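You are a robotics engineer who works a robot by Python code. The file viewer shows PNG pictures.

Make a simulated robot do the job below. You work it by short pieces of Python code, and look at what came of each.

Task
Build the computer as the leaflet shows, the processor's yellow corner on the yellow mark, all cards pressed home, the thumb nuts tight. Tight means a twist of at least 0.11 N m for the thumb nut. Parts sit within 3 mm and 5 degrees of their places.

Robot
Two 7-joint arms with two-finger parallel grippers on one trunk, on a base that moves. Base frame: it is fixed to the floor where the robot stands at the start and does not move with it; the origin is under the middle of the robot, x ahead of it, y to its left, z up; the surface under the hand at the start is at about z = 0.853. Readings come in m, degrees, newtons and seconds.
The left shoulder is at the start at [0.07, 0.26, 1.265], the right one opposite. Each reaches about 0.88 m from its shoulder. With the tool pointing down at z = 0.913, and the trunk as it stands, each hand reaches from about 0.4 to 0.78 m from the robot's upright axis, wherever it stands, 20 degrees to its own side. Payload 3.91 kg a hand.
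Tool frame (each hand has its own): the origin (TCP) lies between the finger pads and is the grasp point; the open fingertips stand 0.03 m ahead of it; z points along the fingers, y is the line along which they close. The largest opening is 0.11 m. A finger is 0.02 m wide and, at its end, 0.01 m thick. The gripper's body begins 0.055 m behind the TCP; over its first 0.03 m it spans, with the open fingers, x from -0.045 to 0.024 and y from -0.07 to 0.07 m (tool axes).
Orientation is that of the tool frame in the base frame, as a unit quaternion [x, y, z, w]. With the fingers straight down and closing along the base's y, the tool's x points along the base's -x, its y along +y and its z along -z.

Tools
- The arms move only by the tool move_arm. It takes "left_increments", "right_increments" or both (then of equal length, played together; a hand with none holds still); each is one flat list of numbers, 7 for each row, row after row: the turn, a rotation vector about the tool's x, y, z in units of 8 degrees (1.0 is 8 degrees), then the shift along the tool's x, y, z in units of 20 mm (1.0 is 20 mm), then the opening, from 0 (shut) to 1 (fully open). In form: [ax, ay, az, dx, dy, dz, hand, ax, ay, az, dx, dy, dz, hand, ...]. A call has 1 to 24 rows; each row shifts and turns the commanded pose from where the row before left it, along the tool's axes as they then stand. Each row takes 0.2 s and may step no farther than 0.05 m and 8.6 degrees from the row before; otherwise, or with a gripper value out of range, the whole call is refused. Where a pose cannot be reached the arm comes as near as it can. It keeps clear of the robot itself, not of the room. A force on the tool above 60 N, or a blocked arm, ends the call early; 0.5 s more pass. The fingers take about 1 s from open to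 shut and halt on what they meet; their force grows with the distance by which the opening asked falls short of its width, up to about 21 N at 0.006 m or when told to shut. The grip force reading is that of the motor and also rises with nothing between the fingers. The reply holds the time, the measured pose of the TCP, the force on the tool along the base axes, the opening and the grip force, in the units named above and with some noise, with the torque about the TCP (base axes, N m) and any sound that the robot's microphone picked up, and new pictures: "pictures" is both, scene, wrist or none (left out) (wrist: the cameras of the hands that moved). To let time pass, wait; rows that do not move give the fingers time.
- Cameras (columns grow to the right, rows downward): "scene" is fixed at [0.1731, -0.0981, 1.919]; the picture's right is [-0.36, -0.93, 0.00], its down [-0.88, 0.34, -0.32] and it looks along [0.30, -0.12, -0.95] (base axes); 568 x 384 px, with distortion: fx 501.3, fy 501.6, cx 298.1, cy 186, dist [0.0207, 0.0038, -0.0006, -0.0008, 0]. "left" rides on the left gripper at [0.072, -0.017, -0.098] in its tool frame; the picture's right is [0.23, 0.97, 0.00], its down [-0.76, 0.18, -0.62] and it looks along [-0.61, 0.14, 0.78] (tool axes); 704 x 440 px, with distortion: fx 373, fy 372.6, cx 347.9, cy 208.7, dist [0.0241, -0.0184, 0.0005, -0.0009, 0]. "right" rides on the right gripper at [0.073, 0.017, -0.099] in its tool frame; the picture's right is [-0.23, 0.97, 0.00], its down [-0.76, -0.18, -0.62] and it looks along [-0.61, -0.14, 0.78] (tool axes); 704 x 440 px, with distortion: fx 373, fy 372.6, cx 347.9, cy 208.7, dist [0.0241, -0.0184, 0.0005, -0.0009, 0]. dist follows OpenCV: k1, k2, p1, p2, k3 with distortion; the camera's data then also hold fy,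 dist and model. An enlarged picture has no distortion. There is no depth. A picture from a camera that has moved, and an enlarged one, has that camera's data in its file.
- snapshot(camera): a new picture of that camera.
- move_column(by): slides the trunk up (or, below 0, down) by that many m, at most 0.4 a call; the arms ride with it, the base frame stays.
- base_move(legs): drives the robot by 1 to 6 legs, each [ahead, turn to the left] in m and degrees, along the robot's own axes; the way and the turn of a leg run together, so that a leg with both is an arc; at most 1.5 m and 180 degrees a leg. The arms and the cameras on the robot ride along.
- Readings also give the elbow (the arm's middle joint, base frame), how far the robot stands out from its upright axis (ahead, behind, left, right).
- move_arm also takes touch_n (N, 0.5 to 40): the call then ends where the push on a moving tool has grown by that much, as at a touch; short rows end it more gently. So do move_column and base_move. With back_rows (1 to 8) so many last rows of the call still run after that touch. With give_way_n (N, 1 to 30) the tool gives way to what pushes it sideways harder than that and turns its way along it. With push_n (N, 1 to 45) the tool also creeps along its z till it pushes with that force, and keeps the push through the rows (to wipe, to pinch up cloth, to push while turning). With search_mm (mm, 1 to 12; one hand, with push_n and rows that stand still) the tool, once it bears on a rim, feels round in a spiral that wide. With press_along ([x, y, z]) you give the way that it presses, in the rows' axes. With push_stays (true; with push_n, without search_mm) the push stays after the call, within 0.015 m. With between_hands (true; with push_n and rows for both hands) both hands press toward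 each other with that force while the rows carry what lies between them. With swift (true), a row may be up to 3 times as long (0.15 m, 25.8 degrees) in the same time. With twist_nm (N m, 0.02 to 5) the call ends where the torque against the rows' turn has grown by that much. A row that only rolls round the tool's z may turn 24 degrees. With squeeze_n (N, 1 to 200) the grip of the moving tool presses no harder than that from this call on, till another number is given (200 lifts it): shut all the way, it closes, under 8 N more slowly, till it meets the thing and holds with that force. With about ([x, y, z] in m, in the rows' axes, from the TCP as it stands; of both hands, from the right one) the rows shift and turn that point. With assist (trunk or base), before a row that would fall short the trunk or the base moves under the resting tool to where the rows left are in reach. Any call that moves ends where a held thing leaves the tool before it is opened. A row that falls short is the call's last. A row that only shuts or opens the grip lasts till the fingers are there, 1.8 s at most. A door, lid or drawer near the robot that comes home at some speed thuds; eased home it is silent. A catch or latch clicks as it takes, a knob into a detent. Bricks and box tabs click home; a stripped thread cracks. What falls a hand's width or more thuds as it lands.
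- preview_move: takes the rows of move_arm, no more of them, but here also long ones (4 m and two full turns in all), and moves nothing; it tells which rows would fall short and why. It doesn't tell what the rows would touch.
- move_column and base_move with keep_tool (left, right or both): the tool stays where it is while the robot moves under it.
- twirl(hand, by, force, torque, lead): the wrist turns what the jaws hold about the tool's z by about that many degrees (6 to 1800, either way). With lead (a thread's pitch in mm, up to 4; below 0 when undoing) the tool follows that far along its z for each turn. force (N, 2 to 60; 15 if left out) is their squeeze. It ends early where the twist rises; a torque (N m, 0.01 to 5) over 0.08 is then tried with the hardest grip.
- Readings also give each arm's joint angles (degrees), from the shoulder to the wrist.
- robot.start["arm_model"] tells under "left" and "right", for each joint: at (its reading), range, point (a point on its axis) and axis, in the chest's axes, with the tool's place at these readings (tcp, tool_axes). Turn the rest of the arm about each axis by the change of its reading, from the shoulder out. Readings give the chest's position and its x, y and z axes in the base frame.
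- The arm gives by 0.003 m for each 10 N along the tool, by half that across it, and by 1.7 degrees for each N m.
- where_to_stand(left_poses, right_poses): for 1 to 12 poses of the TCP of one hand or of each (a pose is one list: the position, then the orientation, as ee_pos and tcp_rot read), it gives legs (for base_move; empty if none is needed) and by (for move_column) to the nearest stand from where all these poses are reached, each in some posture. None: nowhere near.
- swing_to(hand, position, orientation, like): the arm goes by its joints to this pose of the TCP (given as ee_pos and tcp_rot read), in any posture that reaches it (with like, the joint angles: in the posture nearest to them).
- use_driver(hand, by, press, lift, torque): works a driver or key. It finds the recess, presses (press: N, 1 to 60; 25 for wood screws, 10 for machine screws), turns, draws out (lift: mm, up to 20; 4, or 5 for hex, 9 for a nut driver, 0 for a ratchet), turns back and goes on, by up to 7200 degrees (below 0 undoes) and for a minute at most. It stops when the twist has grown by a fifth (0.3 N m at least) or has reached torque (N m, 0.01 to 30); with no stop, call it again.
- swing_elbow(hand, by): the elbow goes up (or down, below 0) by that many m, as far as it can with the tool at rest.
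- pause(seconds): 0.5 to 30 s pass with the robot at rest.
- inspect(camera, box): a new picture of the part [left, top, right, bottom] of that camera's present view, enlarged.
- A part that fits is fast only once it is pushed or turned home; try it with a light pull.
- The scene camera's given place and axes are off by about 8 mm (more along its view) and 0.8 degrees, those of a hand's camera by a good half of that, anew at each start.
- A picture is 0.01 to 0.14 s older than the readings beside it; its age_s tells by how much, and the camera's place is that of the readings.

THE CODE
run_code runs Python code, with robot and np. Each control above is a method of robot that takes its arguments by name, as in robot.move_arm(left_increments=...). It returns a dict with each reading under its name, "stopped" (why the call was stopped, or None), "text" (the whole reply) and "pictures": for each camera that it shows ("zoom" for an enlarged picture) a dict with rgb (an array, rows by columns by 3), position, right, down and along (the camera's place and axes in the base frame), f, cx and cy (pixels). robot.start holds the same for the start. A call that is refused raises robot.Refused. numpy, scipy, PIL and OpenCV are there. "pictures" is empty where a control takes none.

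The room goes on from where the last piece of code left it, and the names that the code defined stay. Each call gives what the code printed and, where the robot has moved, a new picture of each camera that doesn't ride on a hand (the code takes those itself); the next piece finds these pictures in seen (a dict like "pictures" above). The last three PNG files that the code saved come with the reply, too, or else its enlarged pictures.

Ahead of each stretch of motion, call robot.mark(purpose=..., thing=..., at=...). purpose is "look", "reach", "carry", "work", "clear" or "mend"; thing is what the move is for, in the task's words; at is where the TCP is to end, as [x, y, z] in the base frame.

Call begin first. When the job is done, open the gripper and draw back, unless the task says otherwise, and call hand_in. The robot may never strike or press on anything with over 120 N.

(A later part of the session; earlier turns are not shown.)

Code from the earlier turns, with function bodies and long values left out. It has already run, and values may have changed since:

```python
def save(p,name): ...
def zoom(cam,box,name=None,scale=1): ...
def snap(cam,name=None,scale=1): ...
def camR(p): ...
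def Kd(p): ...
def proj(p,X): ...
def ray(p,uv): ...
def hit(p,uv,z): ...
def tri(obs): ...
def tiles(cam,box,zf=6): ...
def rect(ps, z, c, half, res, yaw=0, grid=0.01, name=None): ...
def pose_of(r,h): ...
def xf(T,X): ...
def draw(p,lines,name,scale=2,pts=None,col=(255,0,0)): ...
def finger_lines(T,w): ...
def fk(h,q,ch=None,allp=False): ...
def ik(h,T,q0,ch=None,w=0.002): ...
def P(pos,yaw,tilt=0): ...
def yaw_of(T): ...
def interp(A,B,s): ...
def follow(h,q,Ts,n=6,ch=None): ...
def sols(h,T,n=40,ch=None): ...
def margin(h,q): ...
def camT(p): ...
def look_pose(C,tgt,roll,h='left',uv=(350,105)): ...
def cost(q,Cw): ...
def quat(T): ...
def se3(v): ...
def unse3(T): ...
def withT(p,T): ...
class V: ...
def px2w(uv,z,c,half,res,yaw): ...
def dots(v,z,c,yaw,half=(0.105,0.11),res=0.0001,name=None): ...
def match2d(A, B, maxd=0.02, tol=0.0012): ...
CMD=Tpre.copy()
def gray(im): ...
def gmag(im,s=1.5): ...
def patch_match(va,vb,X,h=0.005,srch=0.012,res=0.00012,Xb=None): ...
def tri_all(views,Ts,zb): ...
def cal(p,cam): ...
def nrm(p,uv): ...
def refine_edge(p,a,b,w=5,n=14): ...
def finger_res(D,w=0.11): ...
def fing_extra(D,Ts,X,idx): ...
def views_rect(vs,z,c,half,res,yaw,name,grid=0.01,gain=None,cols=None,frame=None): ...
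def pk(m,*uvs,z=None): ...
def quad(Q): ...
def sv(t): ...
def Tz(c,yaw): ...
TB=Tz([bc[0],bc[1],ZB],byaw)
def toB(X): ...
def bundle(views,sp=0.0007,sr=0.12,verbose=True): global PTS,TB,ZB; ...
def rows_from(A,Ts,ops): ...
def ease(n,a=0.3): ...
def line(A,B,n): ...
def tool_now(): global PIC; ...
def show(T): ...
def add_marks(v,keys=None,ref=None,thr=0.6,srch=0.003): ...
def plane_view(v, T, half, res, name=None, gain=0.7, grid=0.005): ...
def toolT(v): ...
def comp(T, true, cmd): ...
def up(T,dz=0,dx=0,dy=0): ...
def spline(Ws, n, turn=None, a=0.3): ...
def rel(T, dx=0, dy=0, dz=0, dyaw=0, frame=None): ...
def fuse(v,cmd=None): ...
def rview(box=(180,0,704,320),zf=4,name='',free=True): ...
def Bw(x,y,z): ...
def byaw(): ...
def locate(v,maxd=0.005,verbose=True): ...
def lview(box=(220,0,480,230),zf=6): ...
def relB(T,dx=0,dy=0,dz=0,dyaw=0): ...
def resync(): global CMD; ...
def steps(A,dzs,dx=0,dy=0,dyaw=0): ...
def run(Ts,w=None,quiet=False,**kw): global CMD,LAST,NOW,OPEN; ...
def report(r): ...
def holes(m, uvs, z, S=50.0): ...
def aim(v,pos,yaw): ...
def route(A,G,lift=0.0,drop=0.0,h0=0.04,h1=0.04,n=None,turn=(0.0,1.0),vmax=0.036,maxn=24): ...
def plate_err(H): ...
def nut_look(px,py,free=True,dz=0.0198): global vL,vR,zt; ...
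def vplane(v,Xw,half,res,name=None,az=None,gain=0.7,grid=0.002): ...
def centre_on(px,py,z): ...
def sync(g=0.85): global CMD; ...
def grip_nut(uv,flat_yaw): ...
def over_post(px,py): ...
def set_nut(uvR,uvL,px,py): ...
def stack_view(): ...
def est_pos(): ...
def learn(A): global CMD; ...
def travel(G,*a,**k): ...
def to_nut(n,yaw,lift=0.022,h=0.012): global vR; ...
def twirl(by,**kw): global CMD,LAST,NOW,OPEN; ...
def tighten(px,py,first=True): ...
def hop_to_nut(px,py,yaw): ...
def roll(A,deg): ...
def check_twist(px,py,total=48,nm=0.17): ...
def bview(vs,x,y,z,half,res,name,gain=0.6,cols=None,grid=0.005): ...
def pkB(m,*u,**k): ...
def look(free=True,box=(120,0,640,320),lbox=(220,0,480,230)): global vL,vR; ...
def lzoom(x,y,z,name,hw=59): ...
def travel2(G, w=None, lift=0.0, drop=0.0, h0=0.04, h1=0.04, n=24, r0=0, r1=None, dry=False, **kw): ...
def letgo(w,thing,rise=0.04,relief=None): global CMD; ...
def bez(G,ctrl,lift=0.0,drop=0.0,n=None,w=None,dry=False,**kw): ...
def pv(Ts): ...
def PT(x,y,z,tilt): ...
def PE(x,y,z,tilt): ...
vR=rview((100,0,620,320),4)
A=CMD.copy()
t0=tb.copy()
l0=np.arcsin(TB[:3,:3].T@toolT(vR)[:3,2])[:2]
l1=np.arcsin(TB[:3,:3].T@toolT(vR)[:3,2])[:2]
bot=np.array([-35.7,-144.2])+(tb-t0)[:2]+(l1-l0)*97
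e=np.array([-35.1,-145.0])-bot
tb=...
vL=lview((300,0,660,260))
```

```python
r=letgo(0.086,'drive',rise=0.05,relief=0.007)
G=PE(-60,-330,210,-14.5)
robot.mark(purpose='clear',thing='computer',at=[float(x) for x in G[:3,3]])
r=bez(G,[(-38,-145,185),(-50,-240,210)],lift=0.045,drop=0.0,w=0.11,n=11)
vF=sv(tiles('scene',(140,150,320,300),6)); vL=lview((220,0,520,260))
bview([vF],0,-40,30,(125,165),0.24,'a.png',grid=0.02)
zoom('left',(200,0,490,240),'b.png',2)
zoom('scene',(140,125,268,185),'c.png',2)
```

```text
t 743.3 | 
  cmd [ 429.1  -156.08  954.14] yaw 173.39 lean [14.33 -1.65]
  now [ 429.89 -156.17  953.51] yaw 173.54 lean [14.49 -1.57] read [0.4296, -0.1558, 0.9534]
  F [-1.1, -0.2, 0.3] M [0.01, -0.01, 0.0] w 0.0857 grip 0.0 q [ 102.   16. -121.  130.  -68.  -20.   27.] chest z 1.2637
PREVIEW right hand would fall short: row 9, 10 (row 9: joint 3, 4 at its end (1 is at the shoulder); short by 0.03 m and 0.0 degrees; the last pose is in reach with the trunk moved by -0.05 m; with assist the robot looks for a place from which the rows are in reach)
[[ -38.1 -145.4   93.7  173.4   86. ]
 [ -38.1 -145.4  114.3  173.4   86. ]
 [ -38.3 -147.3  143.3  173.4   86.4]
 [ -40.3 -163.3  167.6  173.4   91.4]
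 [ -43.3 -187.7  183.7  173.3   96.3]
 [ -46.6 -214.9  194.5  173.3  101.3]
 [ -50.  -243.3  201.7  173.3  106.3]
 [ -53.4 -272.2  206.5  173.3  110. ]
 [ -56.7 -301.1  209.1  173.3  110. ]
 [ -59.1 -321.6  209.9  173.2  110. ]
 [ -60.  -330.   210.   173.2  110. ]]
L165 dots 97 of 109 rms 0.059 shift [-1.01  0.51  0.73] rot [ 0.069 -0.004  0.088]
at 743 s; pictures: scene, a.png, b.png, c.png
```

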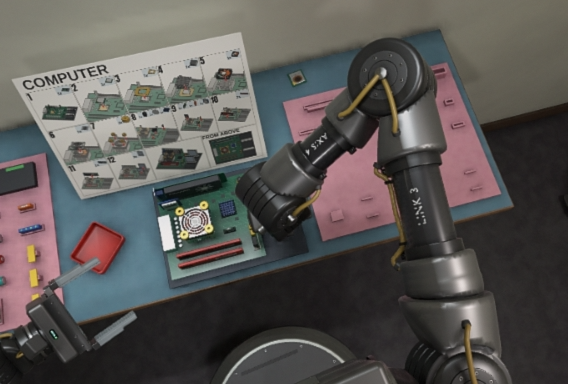

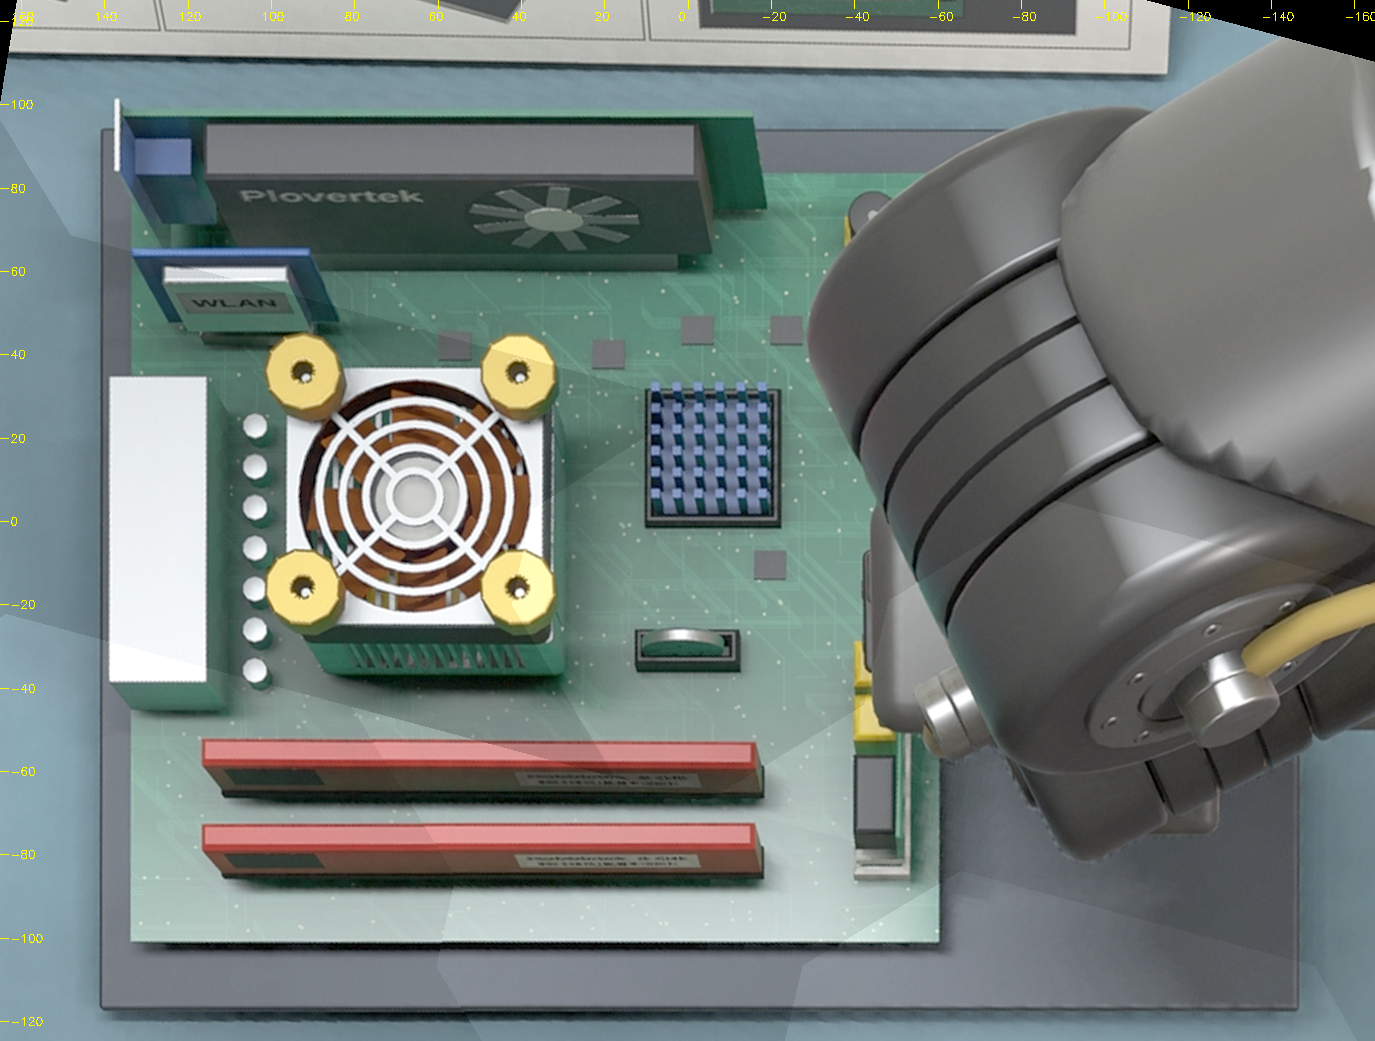

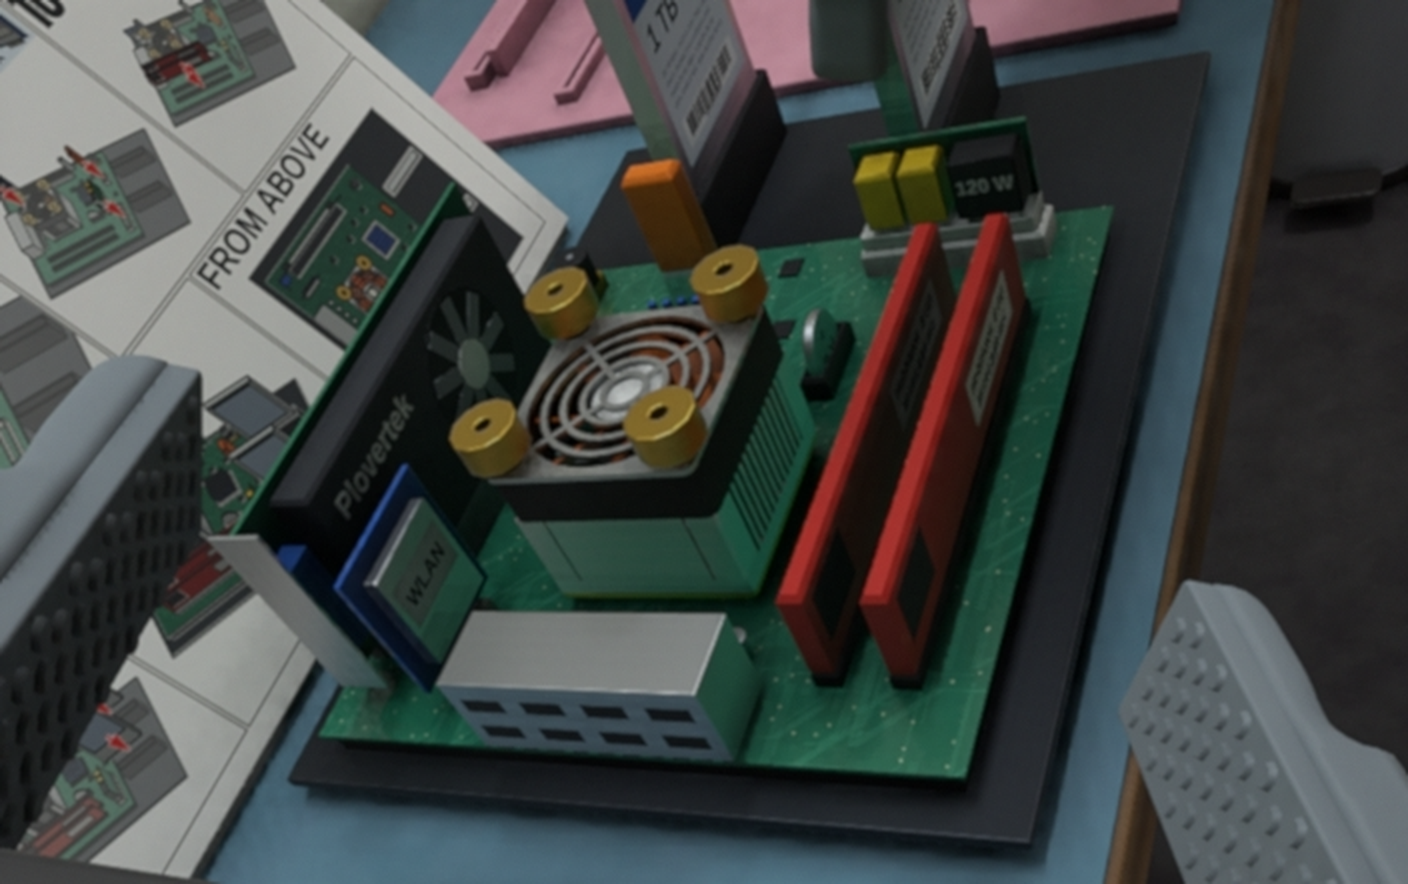

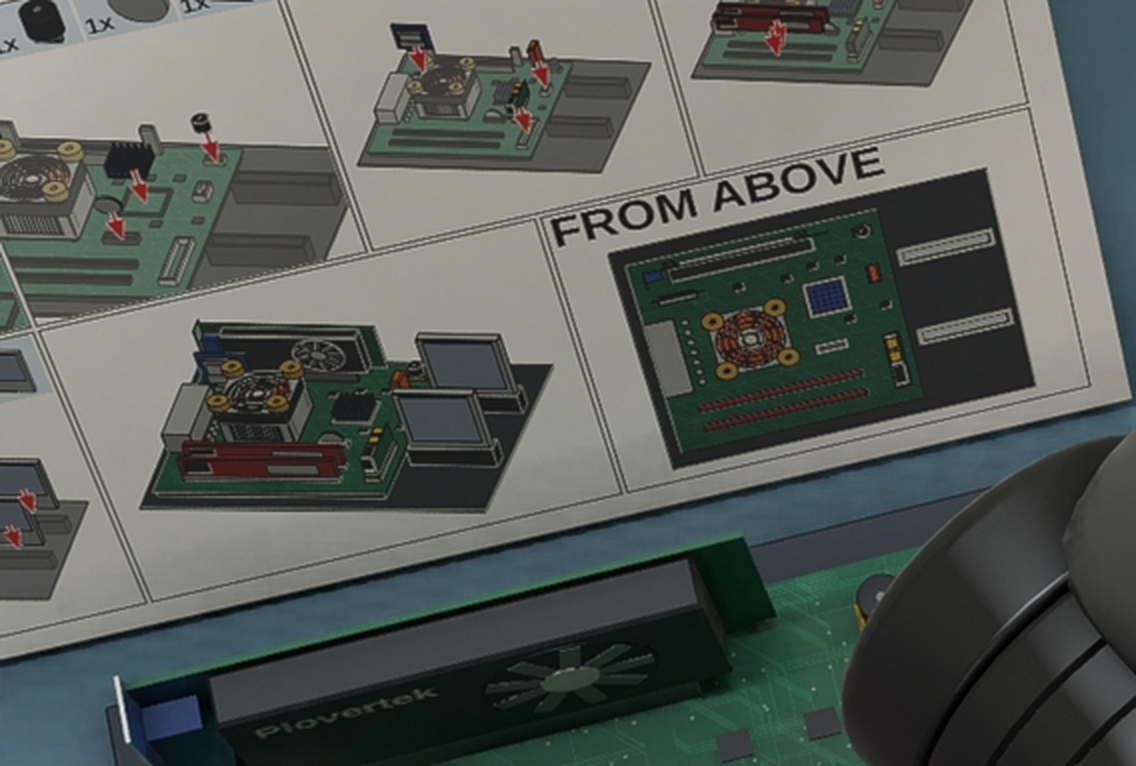

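```python
G=PE(20,-380,165,-5)
robot.mark(purpose='clear',thing='computer',at=[float(x) for x in G[:3,3]])
r=bez(G,[(-38,-145,168),(-15,-260,168)],lift=0.048,drop=0.0,w=0.11,n=12)
vF=sv(tiles('scene',(140,150,320,300),6))
bview([vF],0,-40,30,(125,165),0.24,'a.png',grid=0.02)
zoom('left',(200,0,490,240),'b.png',2)
snap('scene','c.png',2)
```

```text
t 746.2 | 
  cmd [ 459.16 -395.85 1033.95] yaw 173.23 lean [ 4.96 -0.59]
  now [ 459.31 -394.46 1031.61] yaw 173.51 lean [ 4.94 -0.62] read [0.4585, -0.3963, 1.0309]
  F [1.0, -0.2, 0.5] M [0.01, -0.02, 0.0] w 0.1075 grip 0.0 q [ 118.   56. -125.  119.  -71.    4.  -24.] chest z 1.2634
at 746 s; pictures: scene, a.png, b.png, c.png
```

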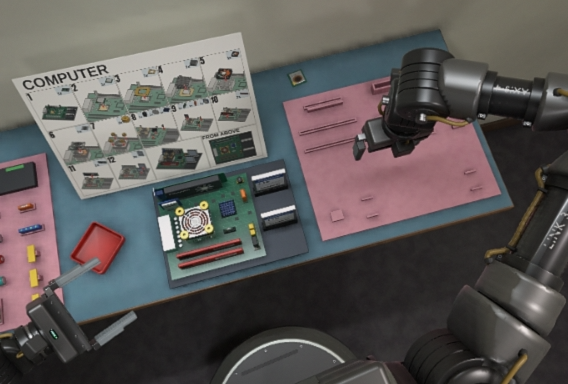

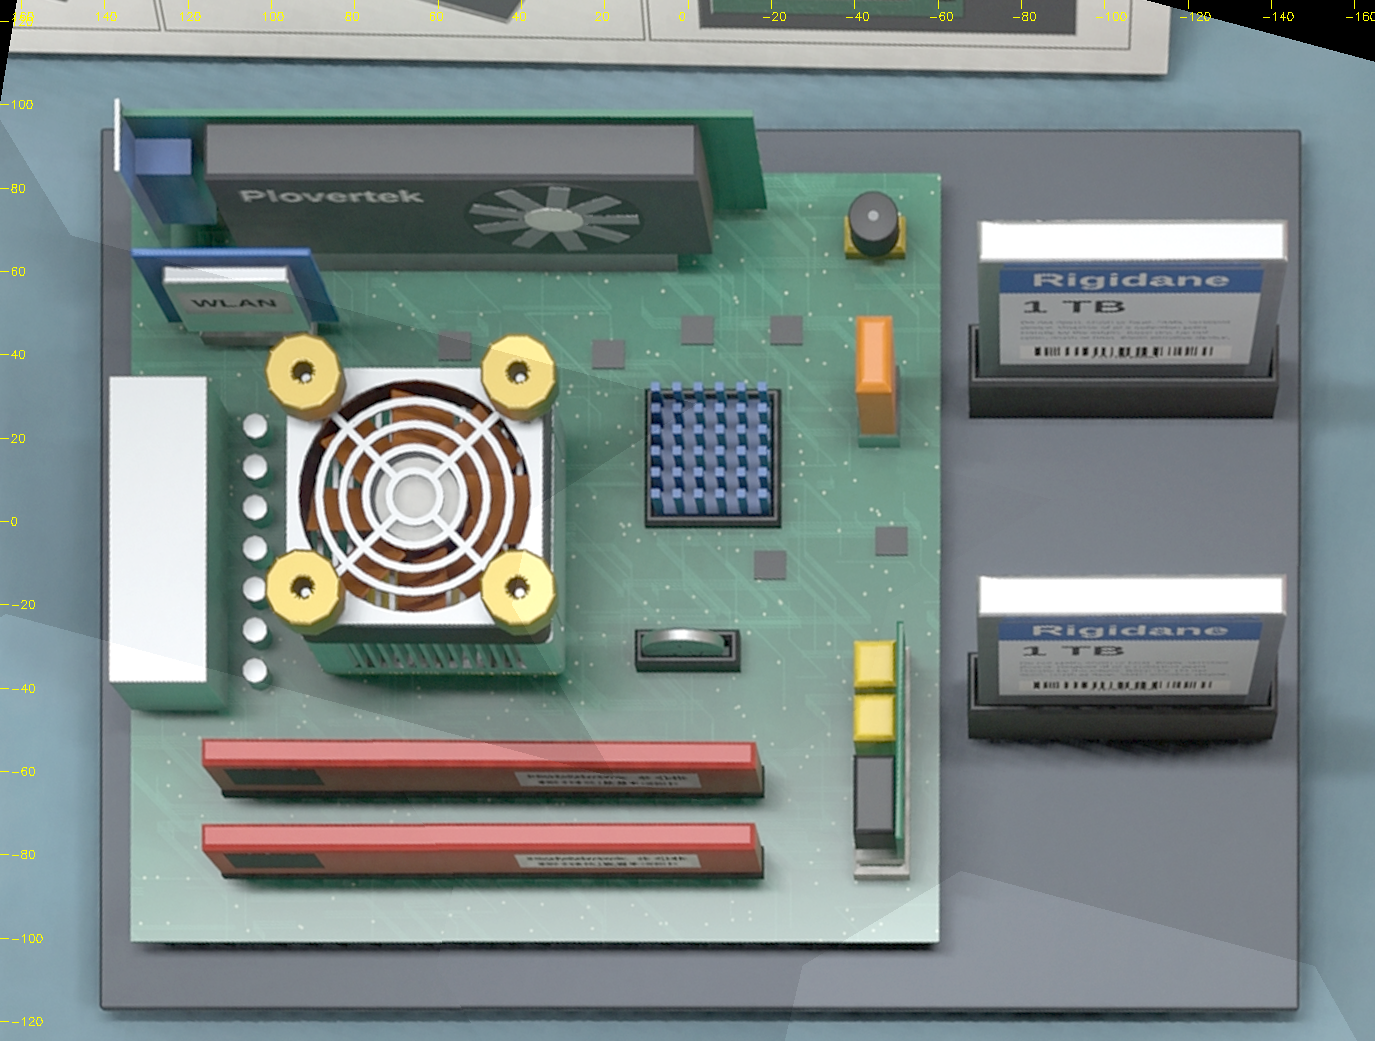

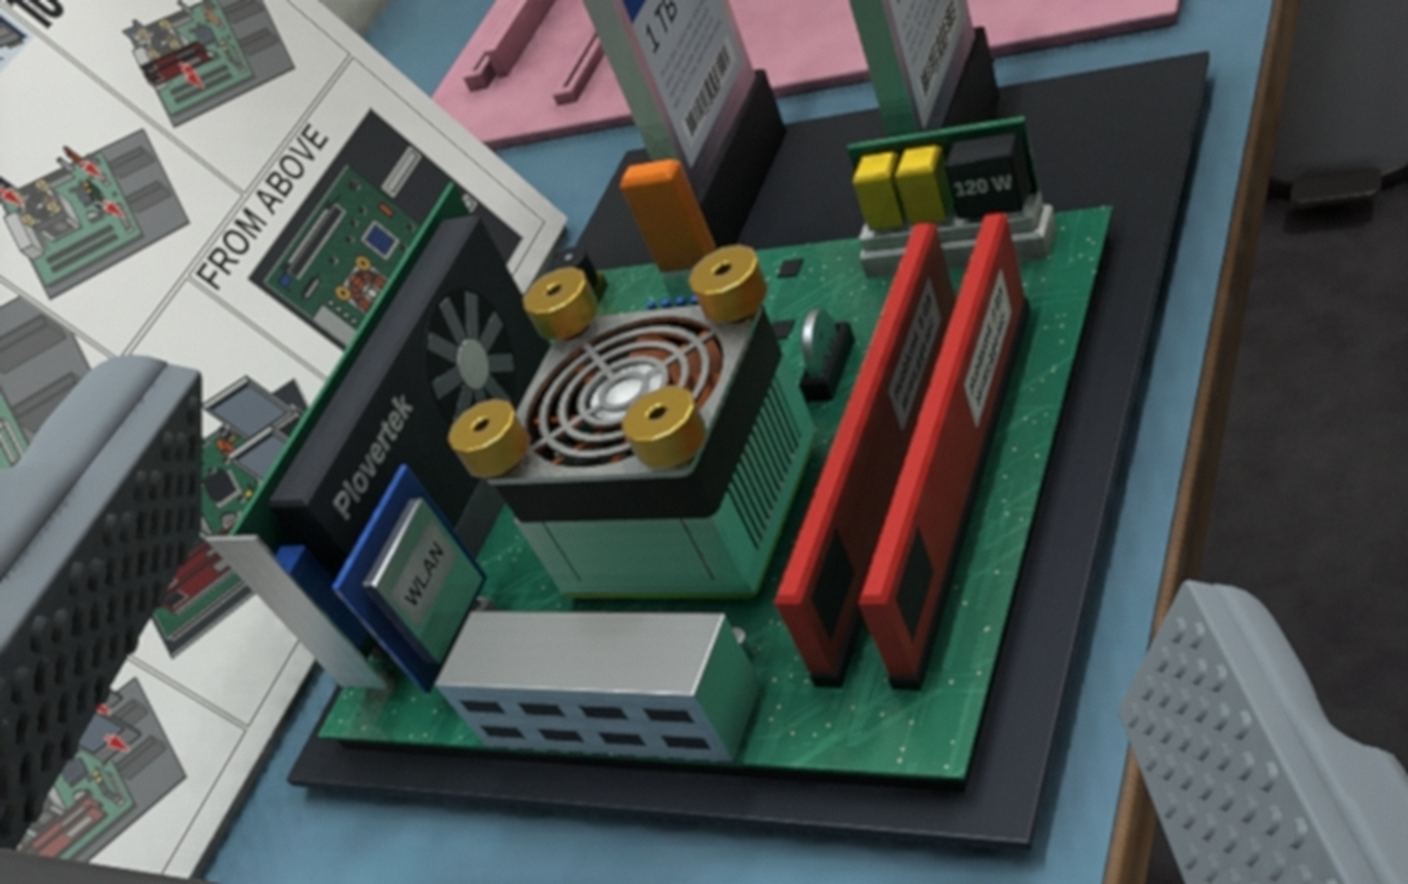

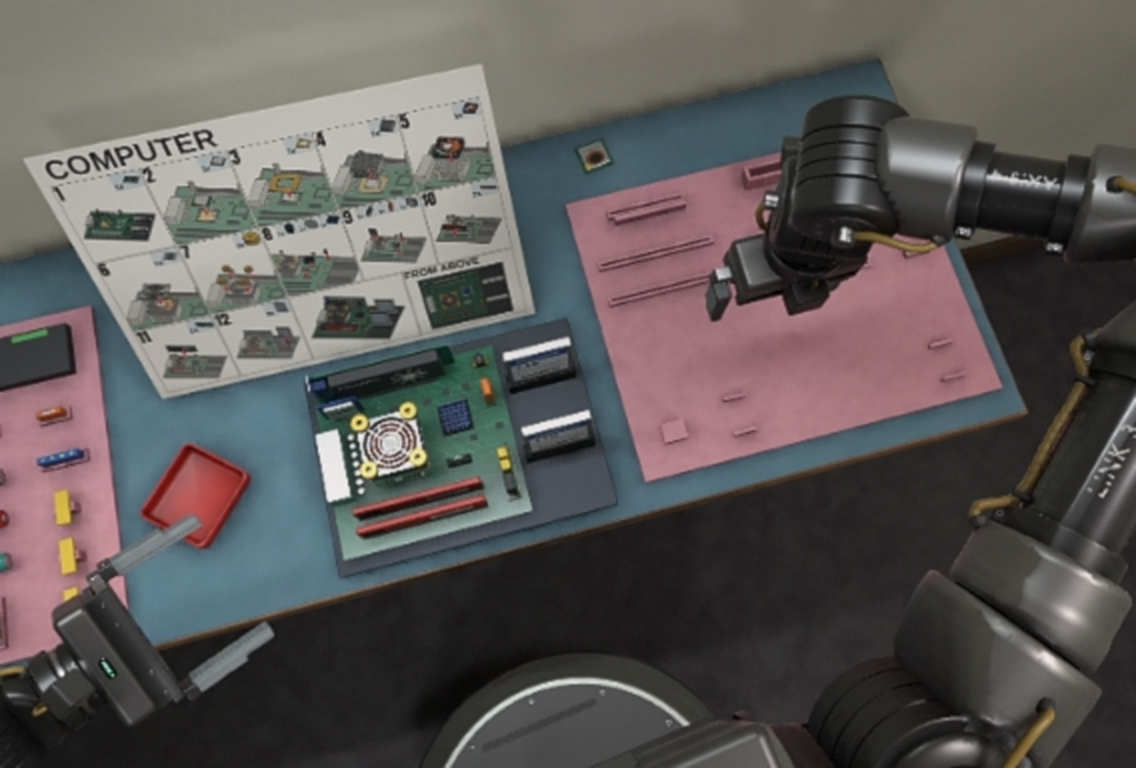

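Request:
hand_in()

```text
Handed in.
```

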